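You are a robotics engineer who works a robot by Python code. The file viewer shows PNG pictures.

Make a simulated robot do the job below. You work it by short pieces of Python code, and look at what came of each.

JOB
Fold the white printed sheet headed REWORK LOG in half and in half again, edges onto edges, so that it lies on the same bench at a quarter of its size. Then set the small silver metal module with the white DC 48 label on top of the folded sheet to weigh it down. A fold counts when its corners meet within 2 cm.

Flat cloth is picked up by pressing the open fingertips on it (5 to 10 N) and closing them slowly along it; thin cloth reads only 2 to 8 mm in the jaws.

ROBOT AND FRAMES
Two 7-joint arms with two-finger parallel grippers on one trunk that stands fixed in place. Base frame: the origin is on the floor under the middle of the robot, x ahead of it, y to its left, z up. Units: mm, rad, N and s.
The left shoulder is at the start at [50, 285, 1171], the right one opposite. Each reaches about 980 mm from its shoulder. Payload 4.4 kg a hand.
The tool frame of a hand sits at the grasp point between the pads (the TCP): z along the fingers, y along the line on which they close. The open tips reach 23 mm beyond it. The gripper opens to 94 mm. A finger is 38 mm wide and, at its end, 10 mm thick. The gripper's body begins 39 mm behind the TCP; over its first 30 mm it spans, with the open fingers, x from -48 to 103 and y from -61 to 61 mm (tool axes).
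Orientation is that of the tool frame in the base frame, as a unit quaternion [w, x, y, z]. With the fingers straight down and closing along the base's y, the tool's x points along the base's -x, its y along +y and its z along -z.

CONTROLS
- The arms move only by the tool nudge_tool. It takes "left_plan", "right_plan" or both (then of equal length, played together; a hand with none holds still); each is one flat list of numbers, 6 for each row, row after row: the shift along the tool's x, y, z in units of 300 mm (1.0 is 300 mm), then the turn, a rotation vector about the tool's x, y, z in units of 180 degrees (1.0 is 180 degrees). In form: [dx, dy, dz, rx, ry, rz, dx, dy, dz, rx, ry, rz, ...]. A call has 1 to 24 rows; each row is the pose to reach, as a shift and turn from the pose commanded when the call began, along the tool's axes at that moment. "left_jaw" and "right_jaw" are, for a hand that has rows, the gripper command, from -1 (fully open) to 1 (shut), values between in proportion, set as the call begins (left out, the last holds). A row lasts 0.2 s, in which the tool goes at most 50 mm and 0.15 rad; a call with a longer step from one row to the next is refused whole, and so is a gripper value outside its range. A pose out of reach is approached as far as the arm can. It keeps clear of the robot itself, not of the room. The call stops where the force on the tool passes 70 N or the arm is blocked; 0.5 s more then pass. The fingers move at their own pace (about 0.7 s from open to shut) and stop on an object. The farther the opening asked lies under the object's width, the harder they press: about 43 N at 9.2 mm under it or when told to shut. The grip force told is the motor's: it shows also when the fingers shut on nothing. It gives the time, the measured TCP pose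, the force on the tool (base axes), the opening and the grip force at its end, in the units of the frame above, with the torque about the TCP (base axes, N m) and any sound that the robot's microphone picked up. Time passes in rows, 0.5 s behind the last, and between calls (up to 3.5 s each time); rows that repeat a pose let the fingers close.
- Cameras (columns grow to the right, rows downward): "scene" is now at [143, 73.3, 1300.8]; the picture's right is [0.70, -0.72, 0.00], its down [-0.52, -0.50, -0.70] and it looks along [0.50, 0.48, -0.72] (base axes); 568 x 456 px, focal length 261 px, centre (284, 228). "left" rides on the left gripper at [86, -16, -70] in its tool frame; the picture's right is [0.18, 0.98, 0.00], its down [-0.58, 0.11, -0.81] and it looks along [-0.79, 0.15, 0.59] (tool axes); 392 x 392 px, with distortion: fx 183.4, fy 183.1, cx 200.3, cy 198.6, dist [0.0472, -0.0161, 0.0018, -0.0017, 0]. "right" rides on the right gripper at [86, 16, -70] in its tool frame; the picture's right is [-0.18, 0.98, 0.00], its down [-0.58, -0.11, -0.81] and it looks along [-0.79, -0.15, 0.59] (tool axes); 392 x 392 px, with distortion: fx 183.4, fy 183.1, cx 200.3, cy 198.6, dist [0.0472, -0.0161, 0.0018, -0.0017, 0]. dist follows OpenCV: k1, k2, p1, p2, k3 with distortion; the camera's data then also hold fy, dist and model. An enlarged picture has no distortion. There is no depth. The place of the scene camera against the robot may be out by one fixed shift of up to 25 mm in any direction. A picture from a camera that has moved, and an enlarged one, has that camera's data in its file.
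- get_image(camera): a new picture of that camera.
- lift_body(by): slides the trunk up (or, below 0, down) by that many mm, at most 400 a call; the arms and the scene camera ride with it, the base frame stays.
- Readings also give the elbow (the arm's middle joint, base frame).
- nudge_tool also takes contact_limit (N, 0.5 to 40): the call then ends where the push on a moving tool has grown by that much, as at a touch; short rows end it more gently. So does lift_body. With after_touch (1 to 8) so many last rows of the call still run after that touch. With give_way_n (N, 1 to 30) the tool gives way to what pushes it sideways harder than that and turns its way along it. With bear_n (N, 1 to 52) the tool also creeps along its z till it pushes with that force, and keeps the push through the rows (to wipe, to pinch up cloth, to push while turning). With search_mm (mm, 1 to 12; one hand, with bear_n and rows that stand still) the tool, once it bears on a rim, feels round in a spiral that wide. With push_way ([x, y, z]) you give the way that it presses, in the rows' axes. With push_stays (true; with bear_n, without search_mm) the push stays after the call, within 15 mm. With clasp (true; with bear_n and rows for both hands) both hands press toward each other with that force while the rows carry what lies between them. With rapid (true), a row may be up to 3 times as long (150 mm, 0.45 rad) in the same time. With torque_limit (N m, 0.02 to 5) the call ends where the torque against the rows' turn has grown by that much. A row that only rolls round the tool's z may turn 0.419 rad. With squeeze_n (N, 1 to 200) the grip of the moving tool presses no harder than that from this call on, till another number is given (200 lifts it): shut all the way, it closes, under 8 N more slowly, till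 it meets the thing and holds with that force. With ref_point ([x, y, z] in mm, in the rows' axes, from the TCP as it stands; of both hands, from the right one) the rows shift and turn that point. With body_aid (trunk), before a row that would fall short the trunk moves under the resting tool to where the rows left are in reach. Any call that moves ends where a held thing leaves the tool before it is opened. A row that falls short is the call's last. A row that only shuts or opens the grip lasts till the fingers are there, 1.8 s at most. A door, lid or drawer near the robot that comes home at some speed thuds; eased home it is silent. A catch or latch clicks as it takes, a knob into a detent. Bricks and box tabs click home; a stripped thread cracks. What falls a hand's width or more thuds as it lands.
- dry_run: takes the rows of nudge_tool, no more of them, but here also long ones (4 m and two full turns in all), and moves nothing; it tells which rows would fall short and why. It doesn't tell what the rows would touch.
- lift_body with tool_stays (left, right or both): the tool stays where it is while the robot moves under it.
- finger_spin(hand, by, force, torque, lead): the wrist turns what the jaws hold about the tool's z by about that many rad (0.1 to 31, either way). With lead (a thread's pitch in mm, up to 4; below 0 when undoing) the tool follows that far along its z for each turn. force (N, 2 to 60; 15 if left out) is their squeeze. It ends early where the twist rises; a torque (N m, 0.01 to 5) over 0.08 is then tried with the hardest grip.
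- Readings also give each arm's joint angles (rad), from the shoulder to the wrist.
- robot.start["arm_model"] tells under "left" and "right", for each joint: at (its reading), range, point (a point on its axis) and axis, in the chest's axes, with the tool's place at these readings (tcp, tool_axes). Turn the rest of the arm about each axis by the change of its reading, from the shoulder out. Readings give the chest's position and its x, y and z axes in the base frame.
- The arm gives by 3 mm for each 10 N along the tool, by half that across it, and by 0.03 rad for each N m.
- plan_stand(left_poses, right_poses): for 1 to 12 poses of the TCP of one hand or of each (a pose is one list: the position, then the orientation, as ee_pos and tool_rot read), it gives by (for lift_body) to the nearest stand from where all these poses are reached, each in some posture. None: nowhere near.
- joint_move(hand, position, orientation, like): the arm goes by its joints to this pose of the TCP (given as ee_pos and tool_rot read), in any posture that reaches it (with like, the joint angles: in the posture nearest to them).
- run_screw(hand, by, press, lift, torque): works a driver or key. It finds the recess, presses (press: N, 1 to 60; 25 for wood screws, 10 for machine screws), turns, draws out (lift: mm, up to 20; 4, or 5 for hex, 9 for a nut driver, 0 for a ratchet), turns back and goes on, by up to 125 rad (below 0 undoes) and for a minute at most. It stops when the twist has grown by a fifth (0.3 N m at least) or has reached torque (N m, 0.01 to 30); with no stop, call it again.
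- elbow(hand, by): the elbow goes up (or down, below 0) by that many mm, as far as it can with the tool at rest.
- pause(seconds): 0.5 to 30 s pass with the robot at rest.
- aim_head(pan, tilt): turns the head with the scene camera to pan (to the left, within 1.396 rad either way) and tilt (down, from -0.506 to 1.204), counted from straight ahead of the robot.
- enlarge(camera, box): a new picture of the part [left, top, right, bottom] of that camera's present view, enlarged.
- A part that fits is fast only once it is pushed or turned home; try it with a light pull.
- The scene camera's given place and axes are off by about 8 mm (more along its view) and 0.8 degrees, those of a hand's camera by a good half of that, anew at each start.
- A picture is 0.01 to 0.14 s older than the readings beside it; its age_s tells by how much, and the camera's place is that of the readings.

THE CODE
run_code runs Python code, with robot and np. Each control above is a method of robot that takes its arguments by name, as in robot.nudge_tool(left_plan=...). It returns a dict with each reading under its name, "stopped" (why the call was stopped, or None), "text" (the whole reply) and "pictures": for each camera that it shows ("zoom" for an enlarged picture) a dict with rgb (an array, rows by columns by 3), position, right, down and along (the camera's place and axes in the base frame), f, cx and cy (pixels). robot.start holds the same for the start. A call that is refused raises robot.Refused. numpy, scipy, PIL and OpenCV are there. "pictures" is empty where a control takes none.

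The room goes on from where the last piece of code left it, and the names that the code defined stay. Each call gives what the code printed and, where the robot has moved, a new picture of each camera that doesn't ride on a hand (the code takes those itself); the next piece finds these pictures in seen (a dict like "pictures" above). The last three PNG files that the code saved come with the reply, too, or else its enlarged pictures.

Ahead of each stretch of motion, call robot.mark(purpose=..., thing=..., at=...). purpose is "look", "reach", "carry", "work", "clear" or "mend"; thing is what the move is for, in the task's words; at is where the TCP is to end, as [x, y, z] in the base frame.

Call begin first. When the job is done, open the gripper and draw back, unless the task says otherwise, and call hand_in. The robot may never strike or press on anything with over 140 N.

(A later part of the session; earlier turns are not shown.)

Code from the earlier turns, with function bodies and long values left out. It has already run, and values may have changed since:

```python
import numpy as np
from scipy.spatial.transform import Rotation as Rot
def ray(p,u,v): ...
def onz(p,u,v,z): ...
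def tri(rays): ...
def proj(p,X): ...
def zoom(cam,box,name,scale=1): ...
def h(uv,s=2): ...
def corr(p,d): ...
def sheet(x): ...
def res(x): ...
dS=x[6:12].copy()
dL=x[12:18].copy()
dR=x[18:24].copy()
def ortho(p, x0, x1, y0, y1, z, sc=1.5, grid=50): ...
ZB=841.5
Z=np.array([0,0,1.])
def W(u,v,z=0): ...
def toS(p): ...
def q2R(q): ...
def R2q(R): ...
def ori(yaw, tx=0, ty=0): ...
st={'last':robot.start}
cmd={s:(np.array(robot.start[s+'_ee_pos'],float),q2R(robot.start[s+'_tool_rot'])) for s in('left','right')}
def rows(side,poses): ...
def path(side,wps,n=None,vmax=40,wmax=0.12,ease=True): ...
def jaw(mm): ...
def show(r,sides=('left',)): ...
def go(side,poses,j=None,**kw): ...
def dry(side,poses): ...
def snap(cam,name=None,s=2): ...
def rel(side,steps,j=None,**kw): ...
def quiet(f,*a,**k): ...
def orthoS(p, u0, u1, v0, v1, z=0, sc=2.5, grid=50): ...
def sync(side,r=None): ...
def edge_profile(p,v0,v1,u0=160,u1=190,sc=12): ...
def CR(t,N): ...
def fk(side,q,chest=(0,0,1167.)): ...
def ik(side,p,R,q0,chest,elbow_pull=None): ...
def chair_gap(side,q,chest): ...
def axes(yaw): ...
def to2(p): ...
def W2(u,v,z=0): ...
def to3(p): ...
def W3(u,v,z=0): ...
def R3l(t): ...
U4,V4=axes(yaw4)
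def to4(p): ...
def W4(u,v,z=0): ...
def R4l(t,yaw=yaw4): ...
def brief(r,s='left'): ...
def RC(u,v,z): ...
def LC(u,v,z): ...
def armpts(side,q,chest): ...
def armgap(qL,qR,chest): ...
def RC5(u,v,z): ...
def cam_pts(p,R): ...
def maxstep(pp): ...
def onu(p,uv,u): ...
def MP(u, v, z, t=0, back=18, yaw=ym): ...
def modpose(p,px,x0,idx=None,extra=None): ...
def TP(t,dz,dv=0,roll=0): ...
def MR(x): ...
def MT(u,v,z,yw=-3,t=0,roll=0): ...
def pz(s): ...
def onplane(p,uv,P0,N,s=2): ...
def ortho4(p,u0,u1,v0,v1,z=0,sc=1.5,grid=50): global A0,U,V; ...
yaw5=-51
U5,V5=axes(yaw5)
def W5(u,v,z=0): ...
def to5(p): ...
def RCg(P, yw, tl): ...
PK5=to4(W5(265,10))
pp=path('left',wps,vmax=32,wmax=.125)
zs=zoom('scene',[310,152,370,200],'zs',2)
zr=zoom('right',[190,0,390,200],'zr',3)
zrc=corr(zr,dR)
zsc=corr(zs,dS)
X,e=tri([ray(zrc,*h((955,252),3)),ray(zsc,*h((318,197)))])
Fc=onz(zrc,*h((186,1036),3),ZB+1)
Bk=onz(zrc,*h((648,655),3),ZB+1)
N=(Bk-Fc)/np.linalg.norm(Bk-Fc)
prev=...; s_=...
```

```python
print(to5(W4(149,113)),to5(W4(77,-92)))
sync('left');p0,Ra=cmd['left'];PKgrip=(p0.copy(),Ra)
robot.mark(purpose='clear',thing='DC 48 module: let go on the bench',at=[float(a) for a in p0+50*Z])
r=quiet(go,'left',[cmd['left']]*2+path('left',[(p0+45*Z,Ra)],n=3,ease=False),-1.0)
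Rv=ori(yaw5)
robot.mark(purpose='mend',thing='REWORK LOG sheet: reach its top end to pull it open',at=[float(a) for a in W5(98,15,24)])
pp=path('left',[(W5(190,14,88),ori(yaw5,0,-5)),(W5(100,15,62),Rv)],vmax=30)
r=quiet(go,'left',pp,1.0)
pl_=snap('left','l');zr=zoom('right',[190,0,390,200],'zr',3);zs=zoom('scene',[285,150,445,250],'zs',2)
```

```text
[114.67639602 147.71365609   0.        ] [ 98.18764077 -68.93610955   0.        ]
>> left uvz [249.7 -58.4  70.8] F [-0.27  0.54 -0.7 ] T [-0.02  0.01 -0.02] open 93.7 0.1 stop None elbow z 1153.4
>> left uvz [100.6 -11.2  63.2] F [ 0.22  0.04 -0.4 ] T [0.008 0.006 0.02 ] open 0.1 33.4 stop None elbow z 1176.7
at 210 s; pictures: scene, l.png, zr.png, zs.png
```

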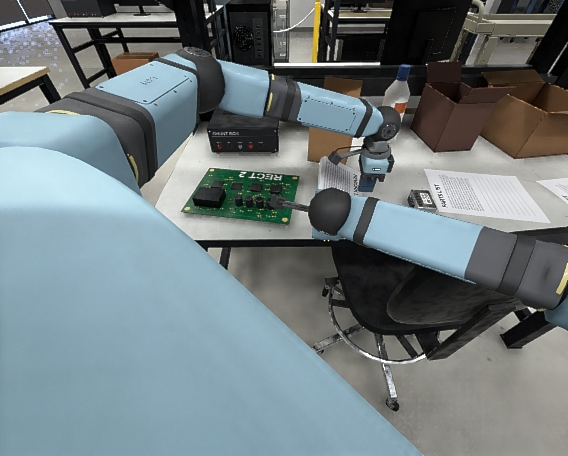

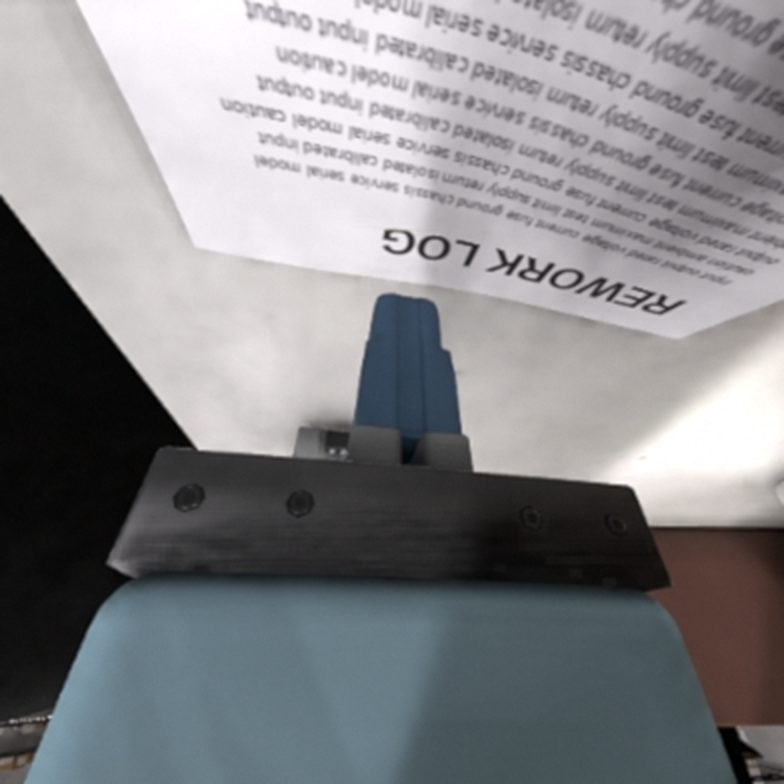

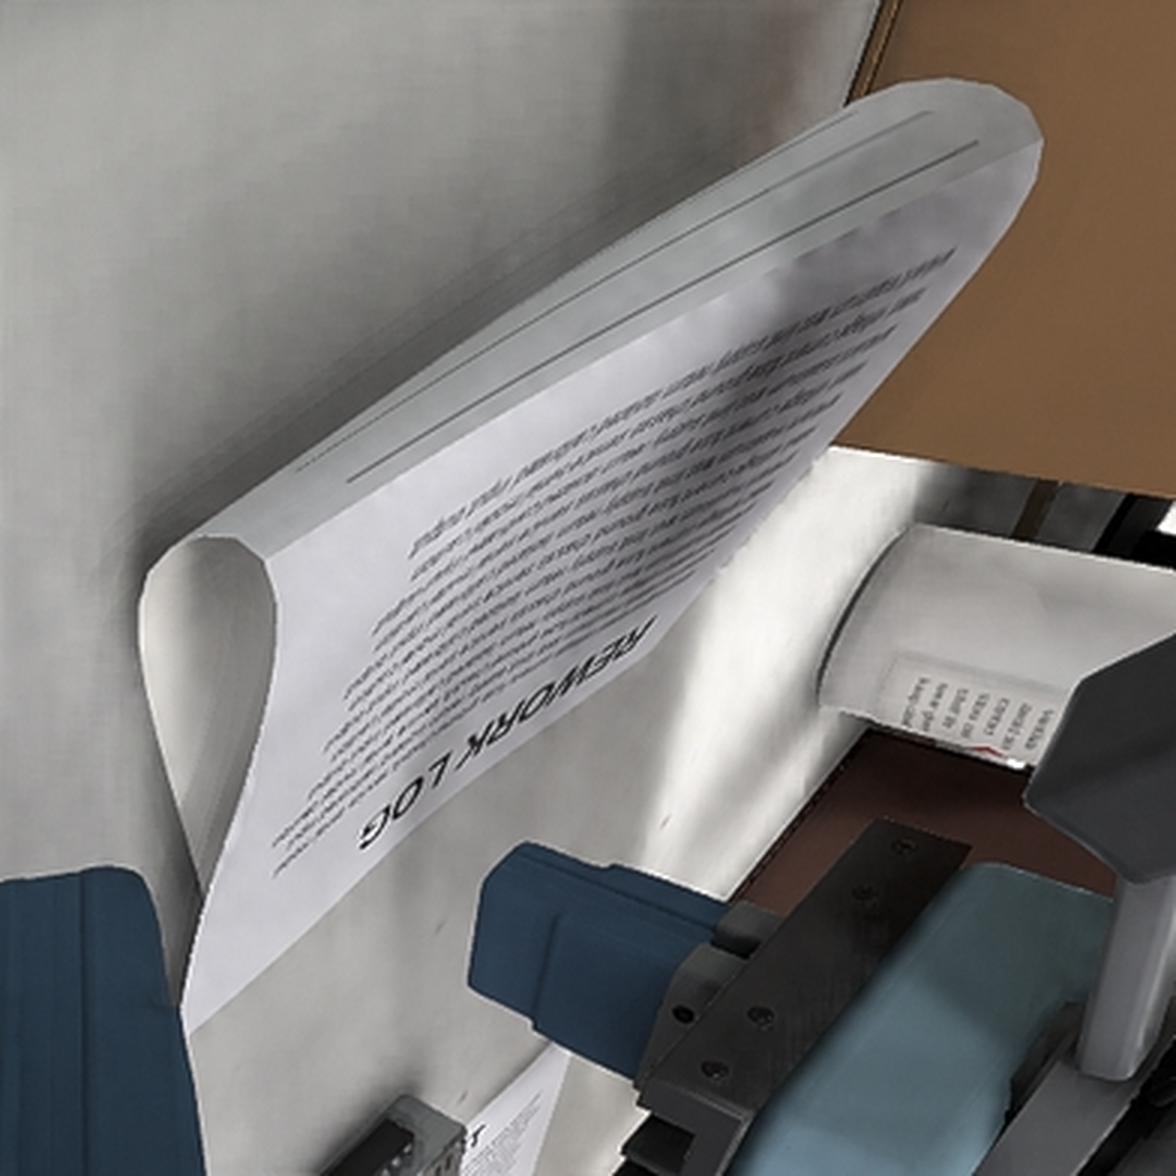

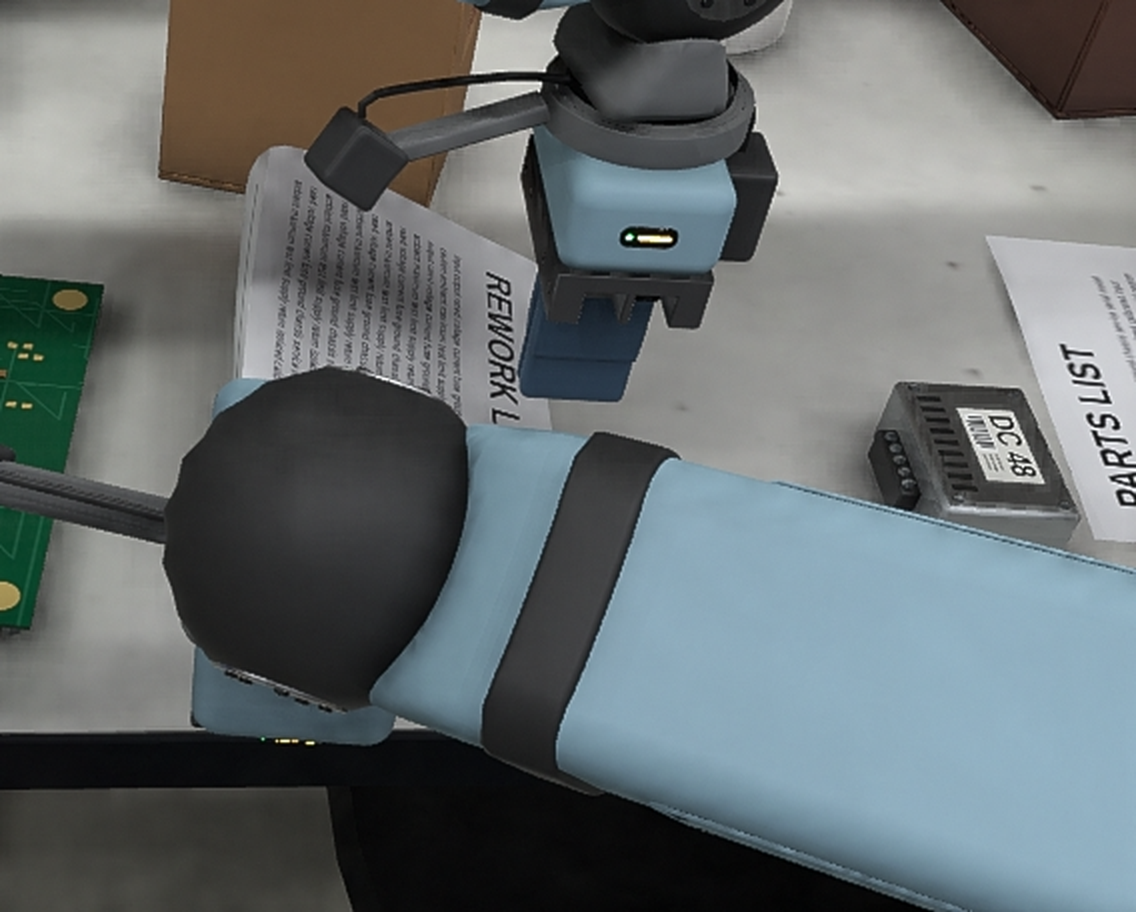

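```python
plc=corr(pl_,dL);zrc=corr(zr,dR)
Fc,e1_=tri([ray(zrc,*h((186,1036),3)),ray(plc,*h((196,246)))]);Bk,e2_=tri([ray(zrc,*h((648,655),3)),ray(plc,*h((683,339)))])
print(to5(Fc).round(1),e1_,to5(Bk).round(1),e2_,np.linalg.norm(Bk-Fc))
# front edge: plane through the left camera and the edge line
o,d1_=ray(plc,*h((196,246)));_,d2_=ray(plc,*h((78,0)));Nf=np.cross(d1_,d2_)
def onpl5(p,uv,P0,N,s=2):
    o,d=ray(p,*h(uv,s));t=((P0-o)@N)/(d@N);return to5(o+t*d)
for uv in[(190,965),(207,900),(240,790),(266,700)]: print('edge',onpl5(zrc,uv,o,Nf,3).round(1))
N=(Bk-Fc)/np.linalg.norm(Bk-Fc);N[2]=0;prev=None;s_=0
for uv in[(186,1036),(190,965),(207,900),(240,790),(266,700),(278,620),(268,563),(243,540),(205,533),(165,552),(141,600),(143,670),(165,765),(203,895)]:
    q=onpl5(zrc,uv,Fc,N,3);s_+=0 if prev is None else np.linalg.norm(q-prev);print(uv,q.round(1),round(s_),to5(onz(zrc,*h(uv,3),ZB)).round(1));prev=q
```

```text
[110.8 -61.9   0.5] [0.9, 0.9] [119.  155.6   4.7] [1.6, 1.6] 217.68162208351757
edge [ 78.1 -64.    7.6]
edge [ 55.1 -63.5  15. ]
edge [ 24.  -62.5  25.6]
edge [  4.  -61.9  32.4]
(186, 1036) [109.8 -61.9   0.2] 0 [110.1 -61.7   0. ]
(190, 965) [ 82.6 -60.9   4.2] 27 [ 88.2 -57.    0. ]
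(207, 900) [ 59.5 -60.   11.4] 52 [ 73.5 -48.8   0. ]
(240, 790) [ 27.7 -58.8  22.2] 85 [ 51.6 -34.9   0. ]
(266, 700) [  7.3 -58.   29. ] 107 [ 35.2 -24.9   0. ]
(278, 620) [ -7.4 -57.5  31.8] 122 [ 19.9 -20.1   0. ]
(268, 563) [-15.8 -57.2  29.9] 130 [  7.1 -22.5   0. ]
(243, 540) [-18.3 -57.1  24.9] 136 [ -0.4 -29.3   0. ]
(205, 533) [-17.8 -57.1  17. ] 144 [ -6.3 -39.3   0. ]
(165, 552) [-13.  -57.3   7.7] 154 [ -7.8 -49.8   0. ]
(141, 600) [ -3.3 -57.6   0.7] 166 [ -2.8 -57.    0. ]
(143, 670) [ 10.2 -58.2  -0.8] 180 [  9.6 -58.8   0. ]
(165, 765) [ 29.3 -58.9   2.6] 199 [ 31.7 -56.5   0. ]
(203, 895) [ 58.6 -60.   10.3] 230 [ 71.1 -50.    0. ]
at 210 s; pictures: none, as the robot has not moved
```

```python
from scipy.optimize import minimize
Lc=34.6
def chain(th,z0):
    x=np.r_[0,np.cumsum(Lc*np.cos(th))];zz=z0+np.r_[0,np.cumsum(Lc*np.sin(th))];return x,zz
mass=np.r_[.5,np.ones(7),.5]/8   # weight 1
def En(y,K,d=None):
    th=y[:8];x,zz=chain(th,y[8]);E=mass@zz+K*np.sum(1-np.cos(np.diff(th)))+2*np.sum(np.minimum(zz,0)**2)
    if d is not None: E+=.5*(x[8]-x[0]-d)**2
    return E
# node 0 = lower end, chain runs to -x first, curls over, and comes back
for K in(8,12,16,20,26,32):
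    y=np.r_[np.radians([180,180,180,130,10,-15,-15,-10]),0];out=[]
    for d in np.arange(0,150,10.):
        s=minimize(En,y,args=(K,d),method='BFGS');y=s.x;x,zz=chain(y[:8],y[8]);out.append((int(d),round(-(x[8]-x[0]-d),2),int(zz.max()),int(zz[8])))
    print(K,out)
```

```text
8 [(0, np.float64(0.0), 0, 0), (10, np.float64(10.0), 0, 0), (20, np.float64(20.0), 0, 0), (30, np.float64(30.0), 0, 0), (40, np.float64(-0.0), 34, 0), (50, np.float64(-0.15), 33, 0), (60, np.float64(-0.41), 26, 0), (70, np.float64(0.8), 0, 0), (80, np.float64(10.8), 0, 0), (90, np.float64(20.8), 0, 0), (100, np.float64(30.8), 0, 0), (110, np.float64(0.18), 55, 0), (120, np.float64(0.17), 60, 0), (130, np.float64(0.15), 63, 0), (140, np.float64(0.14), 64, 0)]
12 [(0, np.float64(0.0), 0, 0), (10, np.float64(10.0), 0, 0), (20, np.float64(20.0), 0, 0), (30, np.float64(30.0), 0, 0), (40, np.float64(0.02), 34, 0), (50, np.float64(-0.15), 33, 0), (60, np.float64(-0.46), 26, 0), (70, np.float64(0.8), 0, 0), (80, np.float64(10.8), 0, 0), (90, np.float64(20.8), 0, 0), (100, np.float64(30.8), 0, 0), (110, np.float64(0.23), 58, 0), (120, np.float64(0.21), 62, 0), (130, np.float64(-0.13), 68, 0), (140, np.float64(0.6), 8, 0)]
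16 [(0, np.float64(0.0), 0, 0), (10, np.float64(10.0), 0, 0), (20, np.float64(20.0), 0, 0), (30, np.float64(30.0), 0, 0), (40, np.float64(0.04), 34, 0), (50, np.float64(-0.16), 32, 0), (60, np.float64(-0.49), 24, 0), (70, np.float64(0.8), 0, 0), (80, np.float64(10.8), 0, 0), (90, np.float64(20.8), 0, 0), (100, np.float64(30.8), 0, 0), (110, np.float64(-0.1), 73, 0), (120, np.float64(-0.13), 78, 0), (130, np.float64(-0.15), 79, 0), (140, np.float64(-0.17), 80, 0)]
20 [(0, np.float64(0.0), 0, 0), (10, np.float64(10.0), 0, 0), (20, np.float64(20.0), 0, 0), (30, np.float64(30.0), 0, 0), (40, np.float64(-0.06), 48, 0), (50, np.float64(-0.13), 47, 0), (60, np.float64(-0.46), 24, 0), (70, np.float64(0.8), 0, 0), (80, np.float64(10.8), 0, 0), (90, np.float64(20.8), 0, 0), (100, np.float64(30.8), 0, 0), (110, np.float64(-0.15), 87, 0), (120, np.float64(-0.16), 90, 0), (130, np.float64(-0.17), 92, 0), (140, np.float64(-0.18), 93, 0)]
26 [(0, np.float64(0.0), 0, 0), (10, np.float64(10.0), 0, 0), (20, np.float64(20.0), 0, 0), (30, np.float64(30.0), 0, 0), (40, np.float64(-0.11), 76, 0), (50, np.float64(-0.13), 82, 0), (60, np.float64(-0.15), 86, 0), (70, np.float64(-0.17), 87, 0), (80, np.float64(-0.19), 85, 0), (90, np.float64(-0.19), 90, 0), (100, np.float64(-0.19), 94, 0), (110, np.float64(-0.2), 98, 0), (120, np.float64(-0.2), 101, 0), (130, np.float64(-0.21), 103, 0), (140, np.float64(-0.21), 103, 0)]
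32 [(0, np.float64(0.0), 0, 0), (10, np.float64(10.0), 0, 0), (20, np.float64(20.0), 0, 0), (30, np.float64(30.0), 0, 0), (40, np.float64(-0.16), 92, 0), (50, np.float64(-0.17), 98, 0), (60, np.float64(-0.18), 102, 0), (70, np.float64(-0.19), 105, 0), (80, np.float64(-0.2), 107, 0), (90, np.float64(-0.21), 108, 0), (100, np.float64(-0.22), 107, 0), (110, np.float64(-0.23), 106, 0), (120, np.float64(-0.24), 106, 0), (130, np.float64(-0.24), 108, 0), (140, np.float64(-0.24), 109, 0)]
at 210 s; pictures: none, as the robot has not moved
```

```python
Rv0=ori(yaw5-2)
pp=path('left',[(W5(116,70,45),Rv0),(W5(120,82,28),Rv0)],vmax=22)
r=quiet(go,'left',pp)
r=quiet(go,'left',[(W5(120,82,z_),Rv0) for z_ in(24,21,19.5)],contact_limit=4)
p0=cmd['left'][0]
robot.mark(purpose='mend',thing='REWORK LOG sheet: slide it toward the front',at=[float(a) for a in p0-50*V5])
r=quiet(go,'left',path('left',[(p0-50*V5+1*U5,Rv)],n=6),bear_n=5)
pl_=snap('left','l');zr=zoom('right',[150,0,390,240],'zr',3);zs=zoom('scene',[285,150,445,250],'zs',2)
```

```text
>> left uvz [137.2  48.2  28.3] F [-0.74  0.33 -0.7 ] T [ 0.001  0.05  -0.01 ] open 0.1 33.3 stop None elbow z 1147.0
>> left uvz [139.   47.7  22.9] F [ 0.06 -0.08  2.4 ] T [0.035 0.037 0.02 ] open 0.1 33.2 stop None elbow z 1145.3
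>> left uvz [124.8  -0.6  22.1] F [-0.17  0.74  5.7 ] T [ 0.007  0.092 -0.01 ] open 0.1 32.8 stop None elbow z 1152.3
at 215 s; pictures: scene, l.png, zr.png, zs.png
```

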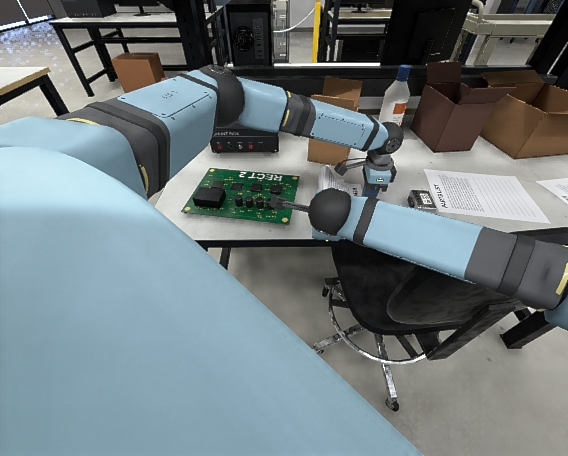

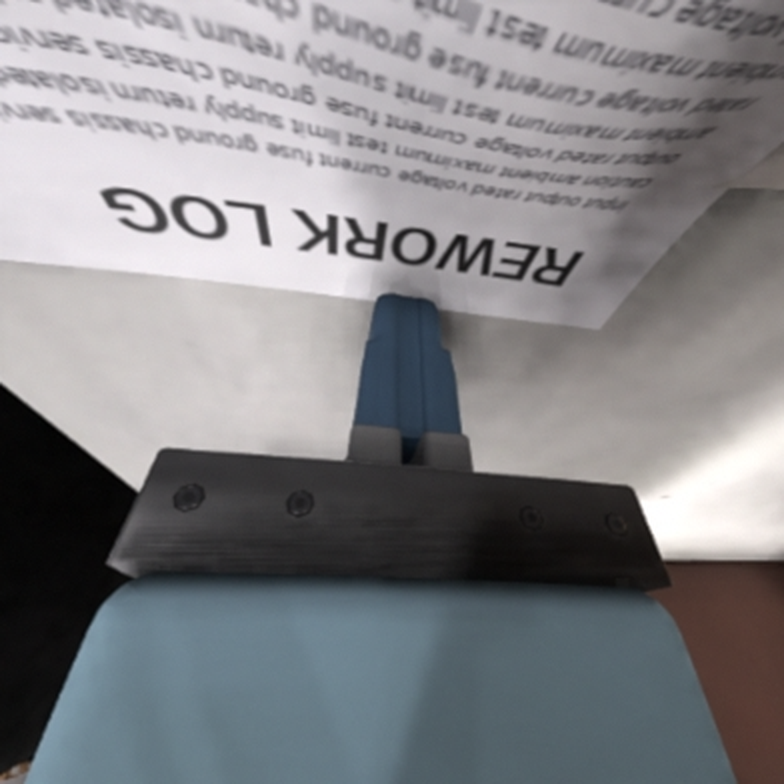

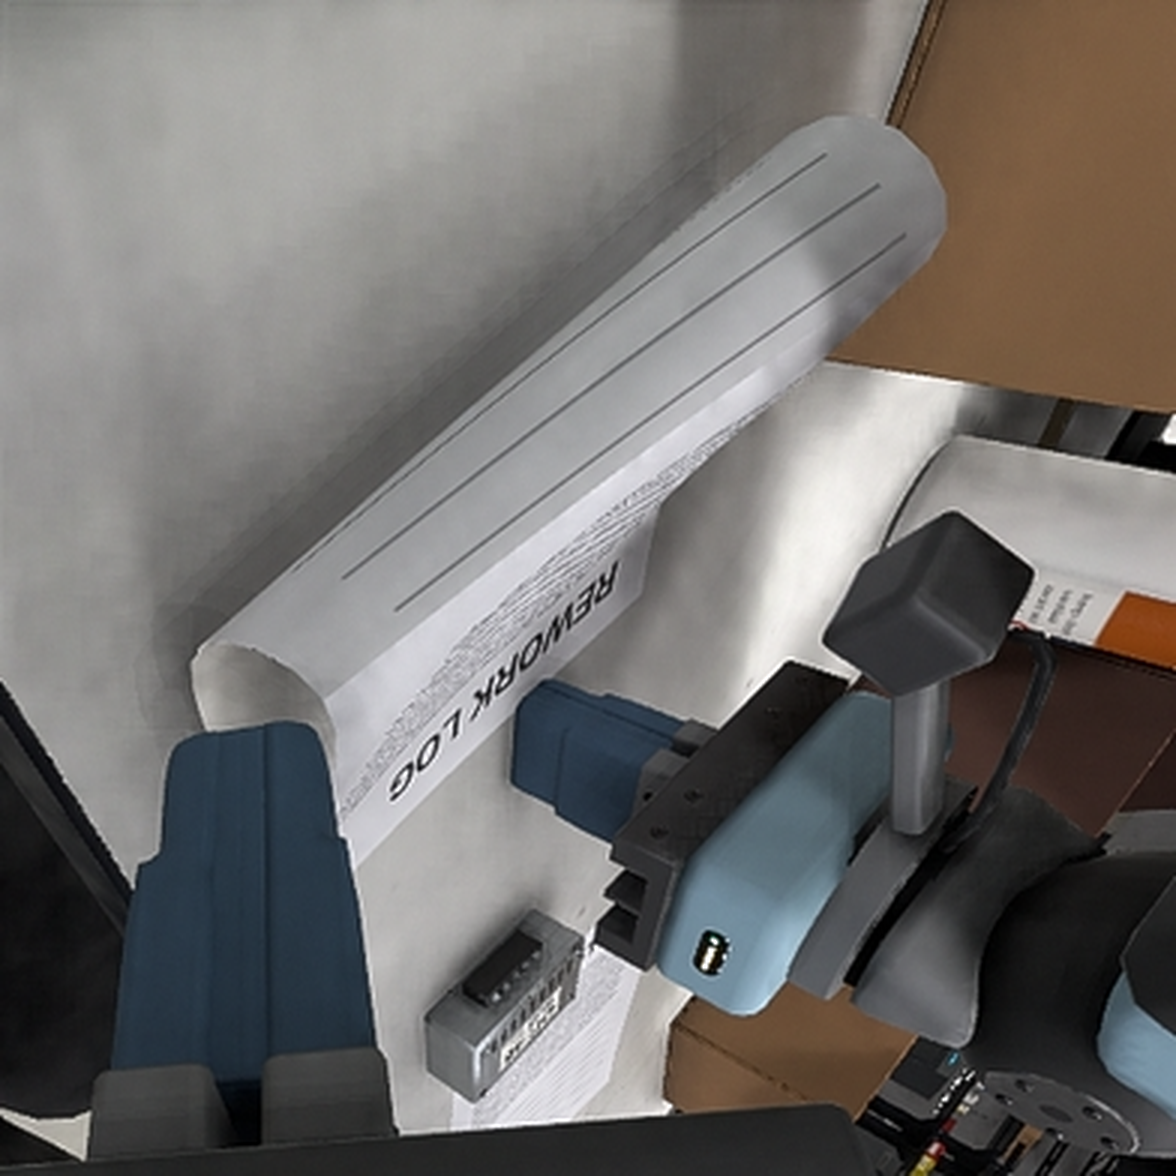

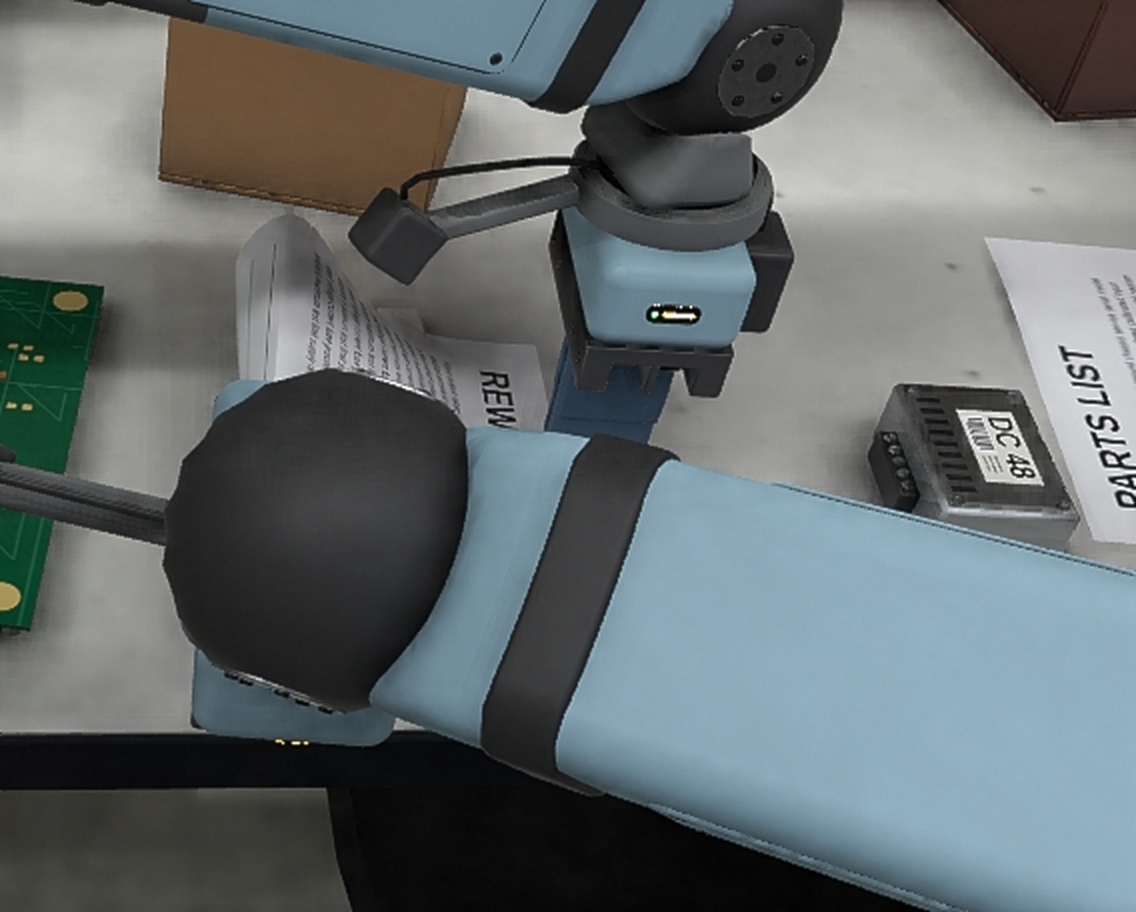

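```python
plc=corr(pl_,dL);zrc=corr(zr,dR)
print('top far corner',to5(onz(plc,*h((600,329)),ZB+1)).round(1),'edge',to5(onz(plc,*h((0,261)),ZB+1)).round(1),'bottom end',to5(onz(plc,*h((728,187)),ZB+1)).round(1),to5(onz(plc,*h((783,190)),ZB+1)).round(1))
for vv_ in(-105,-112):
  print([tuple(onpl5(zrc,uv,W5(0,vv_),V5,3).round()[[0,2]].astype(int)) for uv in[(345,840),(338,760),(328,697),(300,668),(260,649),(220,642),(192,665),(195,700),(205,730)]])
print('on bench',to5(onz(zrc,*h((205,730),3),ZB)).round(1),to5(onz(zrc,*h((195,700),3),ZB)).round(1))
r=st['last'];ch=np.array(r['chest position']);qL0=np.array(r['left_joint angles']);qR0=np.array(r['right_joint angles'])
for yw in(-51,-60):
    for tl in(60,68,75):
        p,R=RCg(W5(20,-88,10),yw,tl);q=ik('right',p,R,qR0,ch);q=ik('right',p,R,q,ch)
        low=[to5(p+R.apply([x_,y_,z_])) for x_ in(-48,30) for y_ in(-52,52) for z_ in(-39,-69)]
        low=min(low,key=lambda a:a[2]-a[1]);print(yw,tl,'chair',round(chair_gap('right',q,ch)),q.round(2),low.round(),to5(p+R.apply([95,16,-62])).round())
```

```text
top far corner [109.3  99.4   1. ] edge [116.5 -76.8   1. ] bottom end [ 63.9 101.3   1. ] [ 62.2 114.5   1. ]
[(np.int64(32), np.int64(48)), (np.int64(10), np.int64(49)), (np.int64(-4), np.int64(49)), (np.int64(-8), np.int64(43)), (np.int64(-8), np.int64(33)), (np.int64(-5), np.int64(22)), (np.int64(5), np.int64(10)), (np.int64(14), np.int64(7)), (np.int64(22), np.int64(8))]
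[(np.int64(21), np.int64(56)), (np.int64(1), np.int64(57)), (np.int64(-12), np.int64(57)), (np.int64(-16), np.int64(51)), (np.int64(-16), np.int64(42)), (np.int64(-13), np.int64(32)), (np.int64(-4), np.int64(21)), (np.int64(5), np.int64(19)), (np.int64(12), np.int64(19))]
on bench [  29.7 -100.     0. ] [  20.9 -100.3    0. ]
-51 60 chair 87 [ 1.39 -0.3  -2.02  1.28 -2.86  0.84  0.12] [ -10. -164.    3.] [ -75. -150.   73.]
-51 68 chair 105 [ 1.56 -0.4  -2.24  1.29 -2.86  0.85  0.45] [  68. -162.   -8.] [ -75. -158.   64.]
-51 75 chair 108 [ 1.56 -0.4  -2.23  1.31 -2.86  0.9   0.46] [  68. -159.  -16.] [ -75. -164.   55.]
-60 60 chair 97 [ 1.33 -0.32 -1.96  1.25 -2.86  1.01  0.12] [ -21. -158.    3.] [ -83. -134.   73.]
-60 68 chair 110 [ 1.48 -0.4  -2.17  1.27 -2.86  1.01  0.42] [ -21. -156.   -8.] [ -85. -142.   64.]
-60 75 chair 112 [ 1.5  -0.4  -2.19  1.29 -2.86  1.04  0.45] [ -21. -154.  -16.] [ -86. -148.   55.]
at 215 s; pictures: none, as the robot has not moved
```

```python
Post=RCg(W5(19,-76,13),-57,66)
wps=[RCg(W5(10,-132,36),-55,56),RCg(W5(17,-120,16),-57,65),Post]
pp=path('right',wps,vmax=16,wmax=.08);print(len(pp))
rr=dry('right',pp)
if 'every row' in rr['text']:
    robot.mark(purpose='mend',thing='REWORK LOG sheet: finger into the loop',at=[float(a) for a in Post[0]])
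    r=quiet(go,'right',pp);brief(r,'left');print(r['right_joint angles'],chair_gap('right',np.array(r['right_joint angles']),np.array(r['chest position'])))
    pl_=snap('left','l');pr_=snap('right','r');zs=zoom('scene',[285,150,445,250],'zs',2)
```

```text
11
right hand would fall short: row 11 (row 11: joint 2, 5 at its end (1 is at the shoulder); short by 7.0 mm and 0.017 rad; another posture of the arm reaches the last pose; with body_aid the robot looks for a place from which the rows are in reach)
at 215 s; pictures: scene
```

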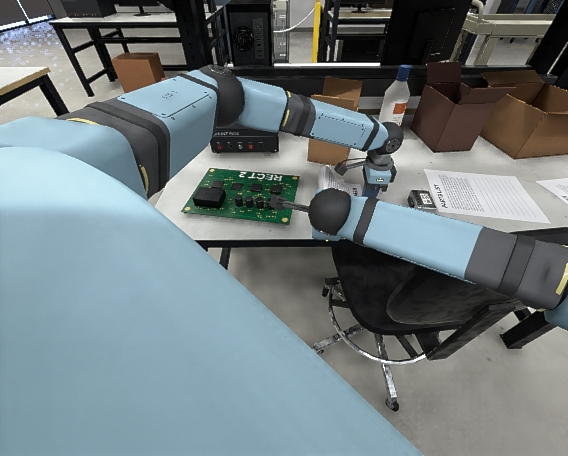

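```python
for yw,tl in[(-55,62),(-55,60),(-55,58),(-55,56)]:
    Post=RCg(W5(19,-77,12),yw,tl)
    wps=[RCg(W5(10,-132,36),-54,52),RCg(W5(17,-120,15),yw,tl-1),Post]
    pp=path('right',wps,vmax=16,wmax=.08)
    rr=dry('right',pp)
    if 'every row' in rr['text']: break
q=qR0
for p,R in pp: q=ik('right',p,R,q,ch)
print(yw,tl,len(pp),chair_gap('right',q,ch))
if 'every row' in rr['text'] and chair_gap('right',q,ch)>85:
    robot.mark(purpose='mend',thing='REWORK LOG sheet: finger into the loop',at=[float(a) for a in Post[0]])
    r=quiet(go,'right',pp);brief(r,'left');print(r['right_joint angles'],chair_gap('right',np.array(r['right_joint angles']),np.array(r['chest position'])))
    pl_=snap('left','l');pr_=snap('right','r');zs=zoom('scene',[285,150,445,250],'zs',2)
```

```text
every row is in reach
-55 62 10 96.79586163236563
>> right uvz [ -6.6 -97.2  26.5] F [-0.9  -0.29 -0.1 ] T [ 0.012 -0.016  0.   ] open 0.0 33.5 stop None elbow z 1136.9
>> left uvz [125.   -1.   22.1] F [-0.06  0.08  5.1 ] T [-0.001  0.086  0.03 ] open 0.1 33.0 stop None elbow z 1152.3
[1.443, -0.368, -2.108, 1.232, -2.845, 0.88, 0.264] 97.3395635445603
at 218 s; pictures: scene, l.png, r.png, zs.png
```

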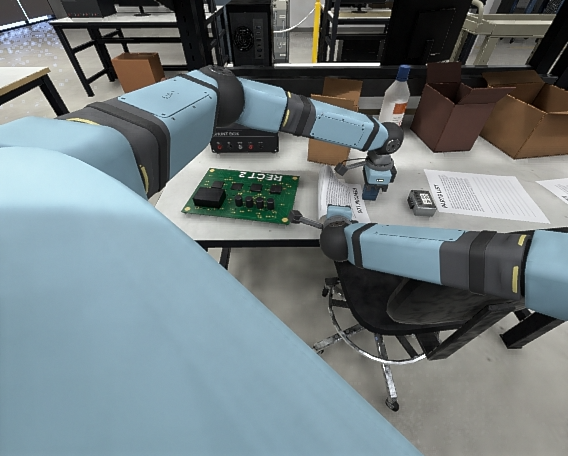

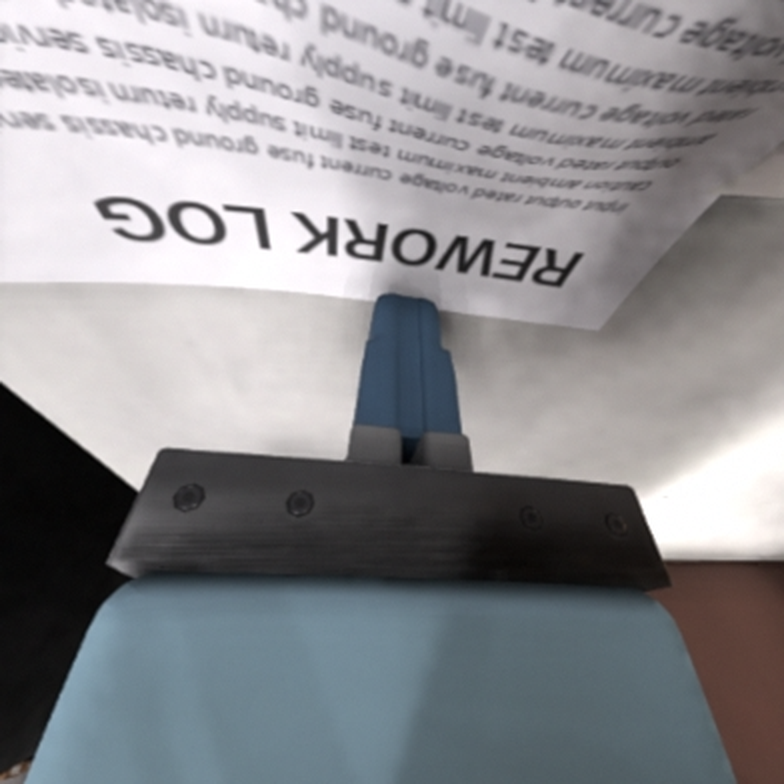

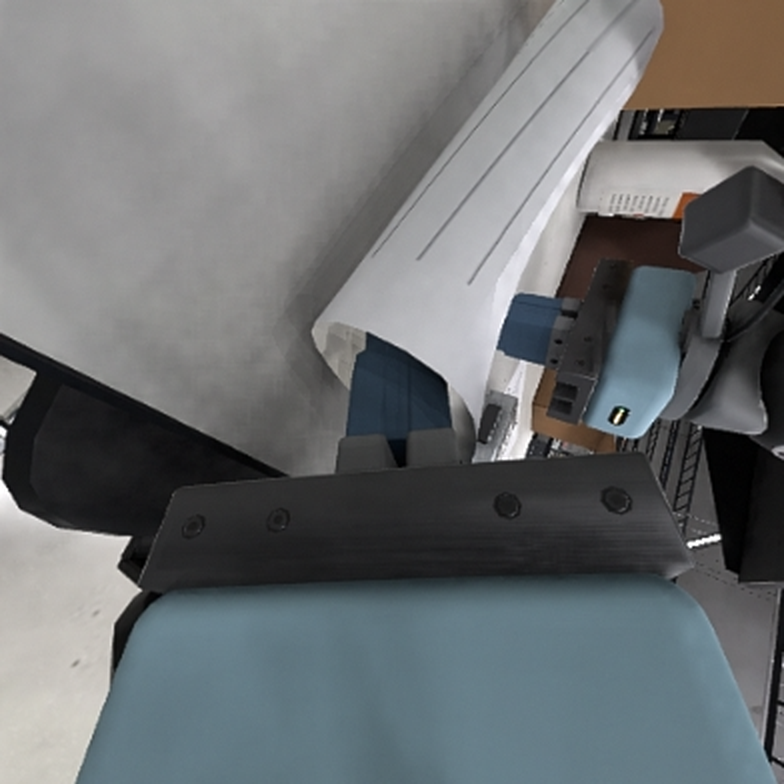

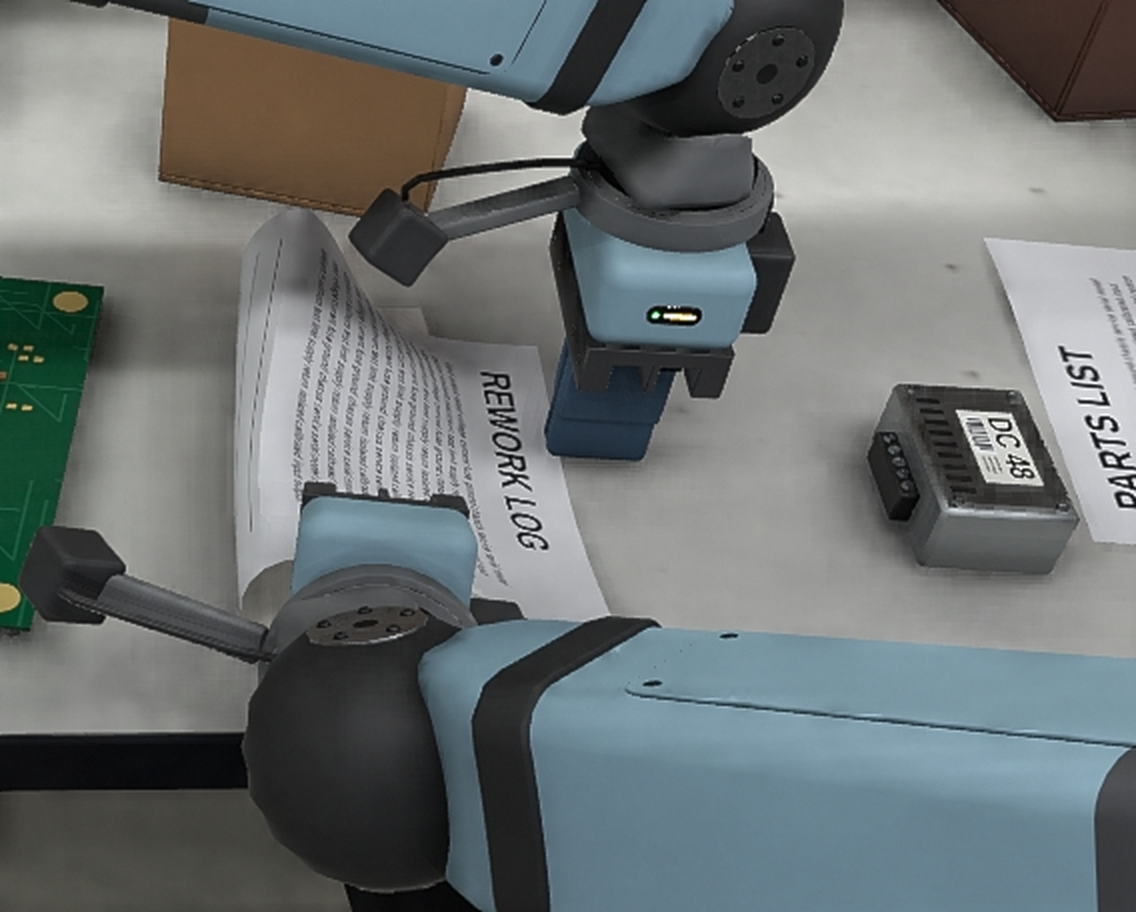

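```python
sync('left');p0,Ra=cmd['left']
robot.mark(purpose='mend',thing='REWORK LOG sheet: pull it open',at=[float(a) for a in p0+85*U5])
r=quiet(go,'left',path('left',[(p0+85*U5,Rot.from_euler('z',-1.5,degrees=True)*Ra)],n=10),bear_n=5)
pl_=snap('left','l');pr_=snap('right','r');zs=zoom('scene',[285,150,445,250],'zs',2)
```

```text
>> left uvz [206.6 -21.4  22.2] F [-4.66  1.31  4.6 ] T [ 0.01  0.02 -0.03] open 0.1 33.7 stop None elbow z 1132.4
at 221 s; pictures: scene, l.png, r.png, zs.png
```

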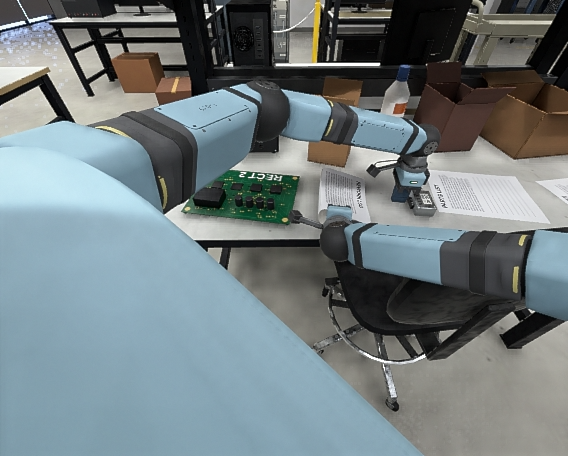

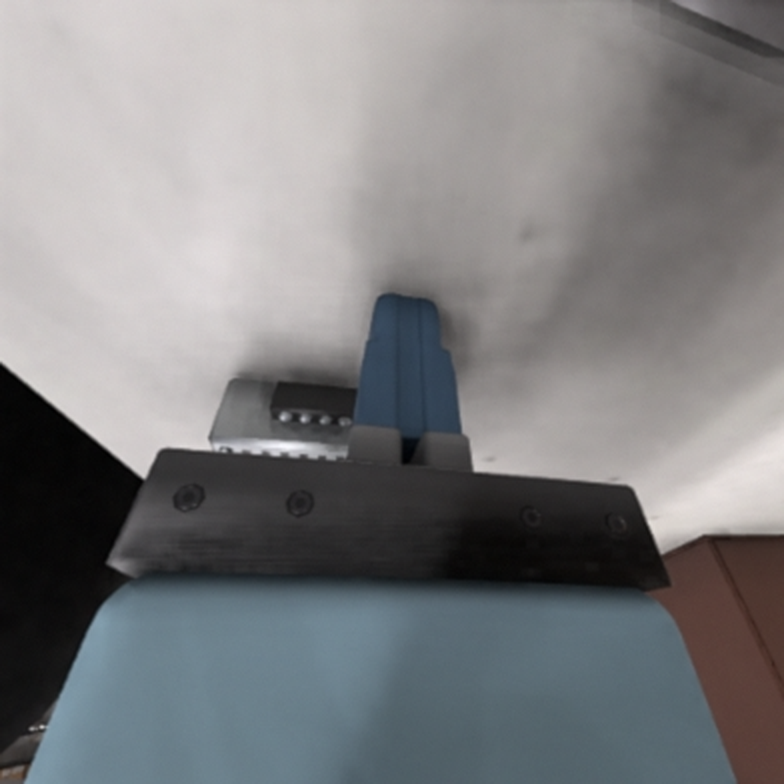

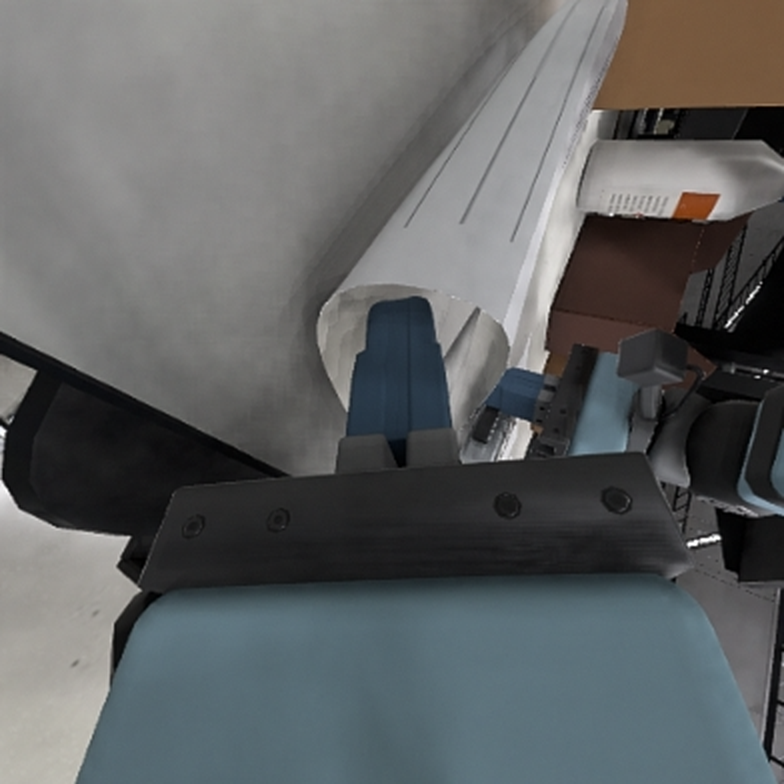

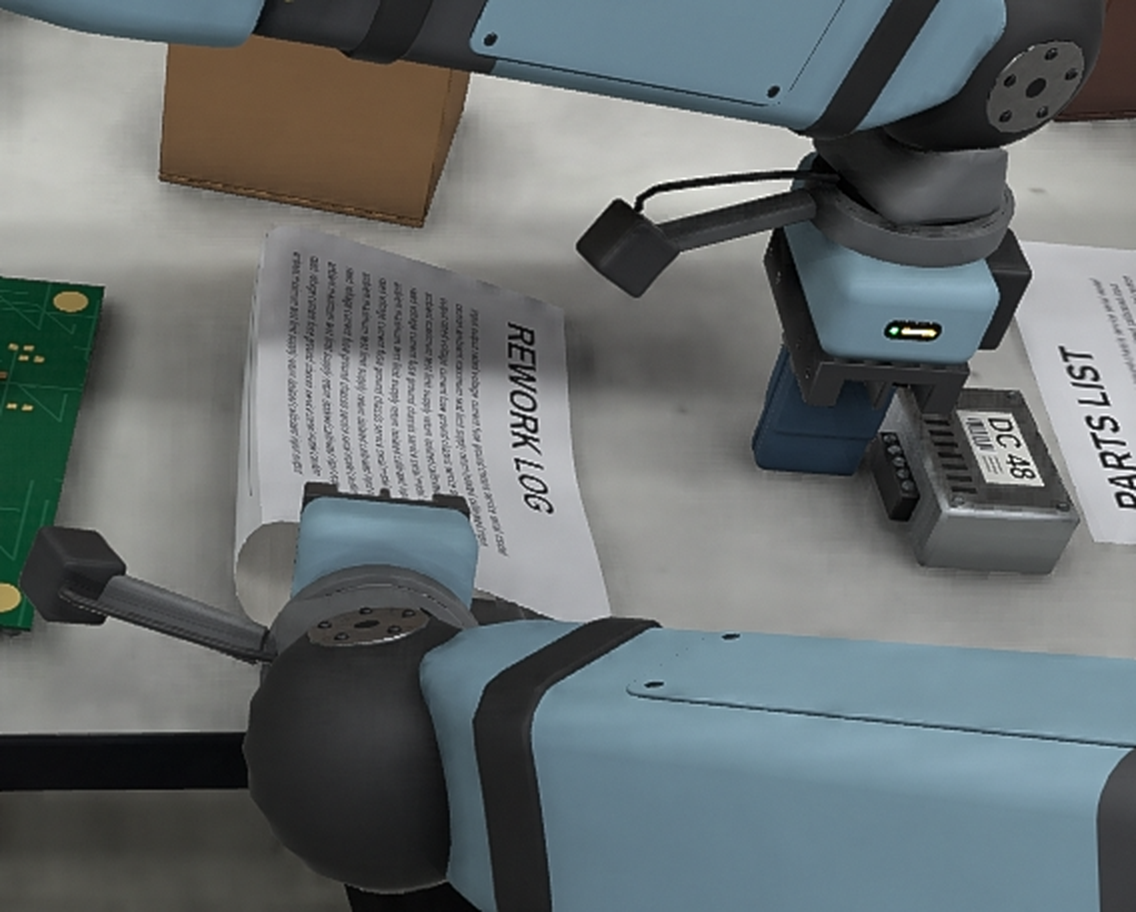

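```python
sync('left');p0,Ra=cmd['left']
Rl=ori(yaw5,0,-8)
robot.mark(purpose='mend',thing='REWORK LOG sheet: reach its top end again',at=[float(a) for a in W5(110,40,24)])
pp=path('left',[(W5(190,34,58),Ra),(W5(150,38,80),ori(yaw5,0,-4)),(W5(114,40,74),Rl)],vmax=28)
r=quiet(go,'left',pp)
pl_=snap('left','l');pr_=snap('right','r');zs=zoom('scene',[305,160,395,235],'zs',2)
```

```text
>> left uvz [121.4   7.7  70.3] F [-1.4  -0.28  0.9 ] T [ 0.018 -0.024  0.   ] open 0.1 33.6 stop None elbow z 1159.1
at 223 s; pictures: scene, l.png, r.png, zs.png
```

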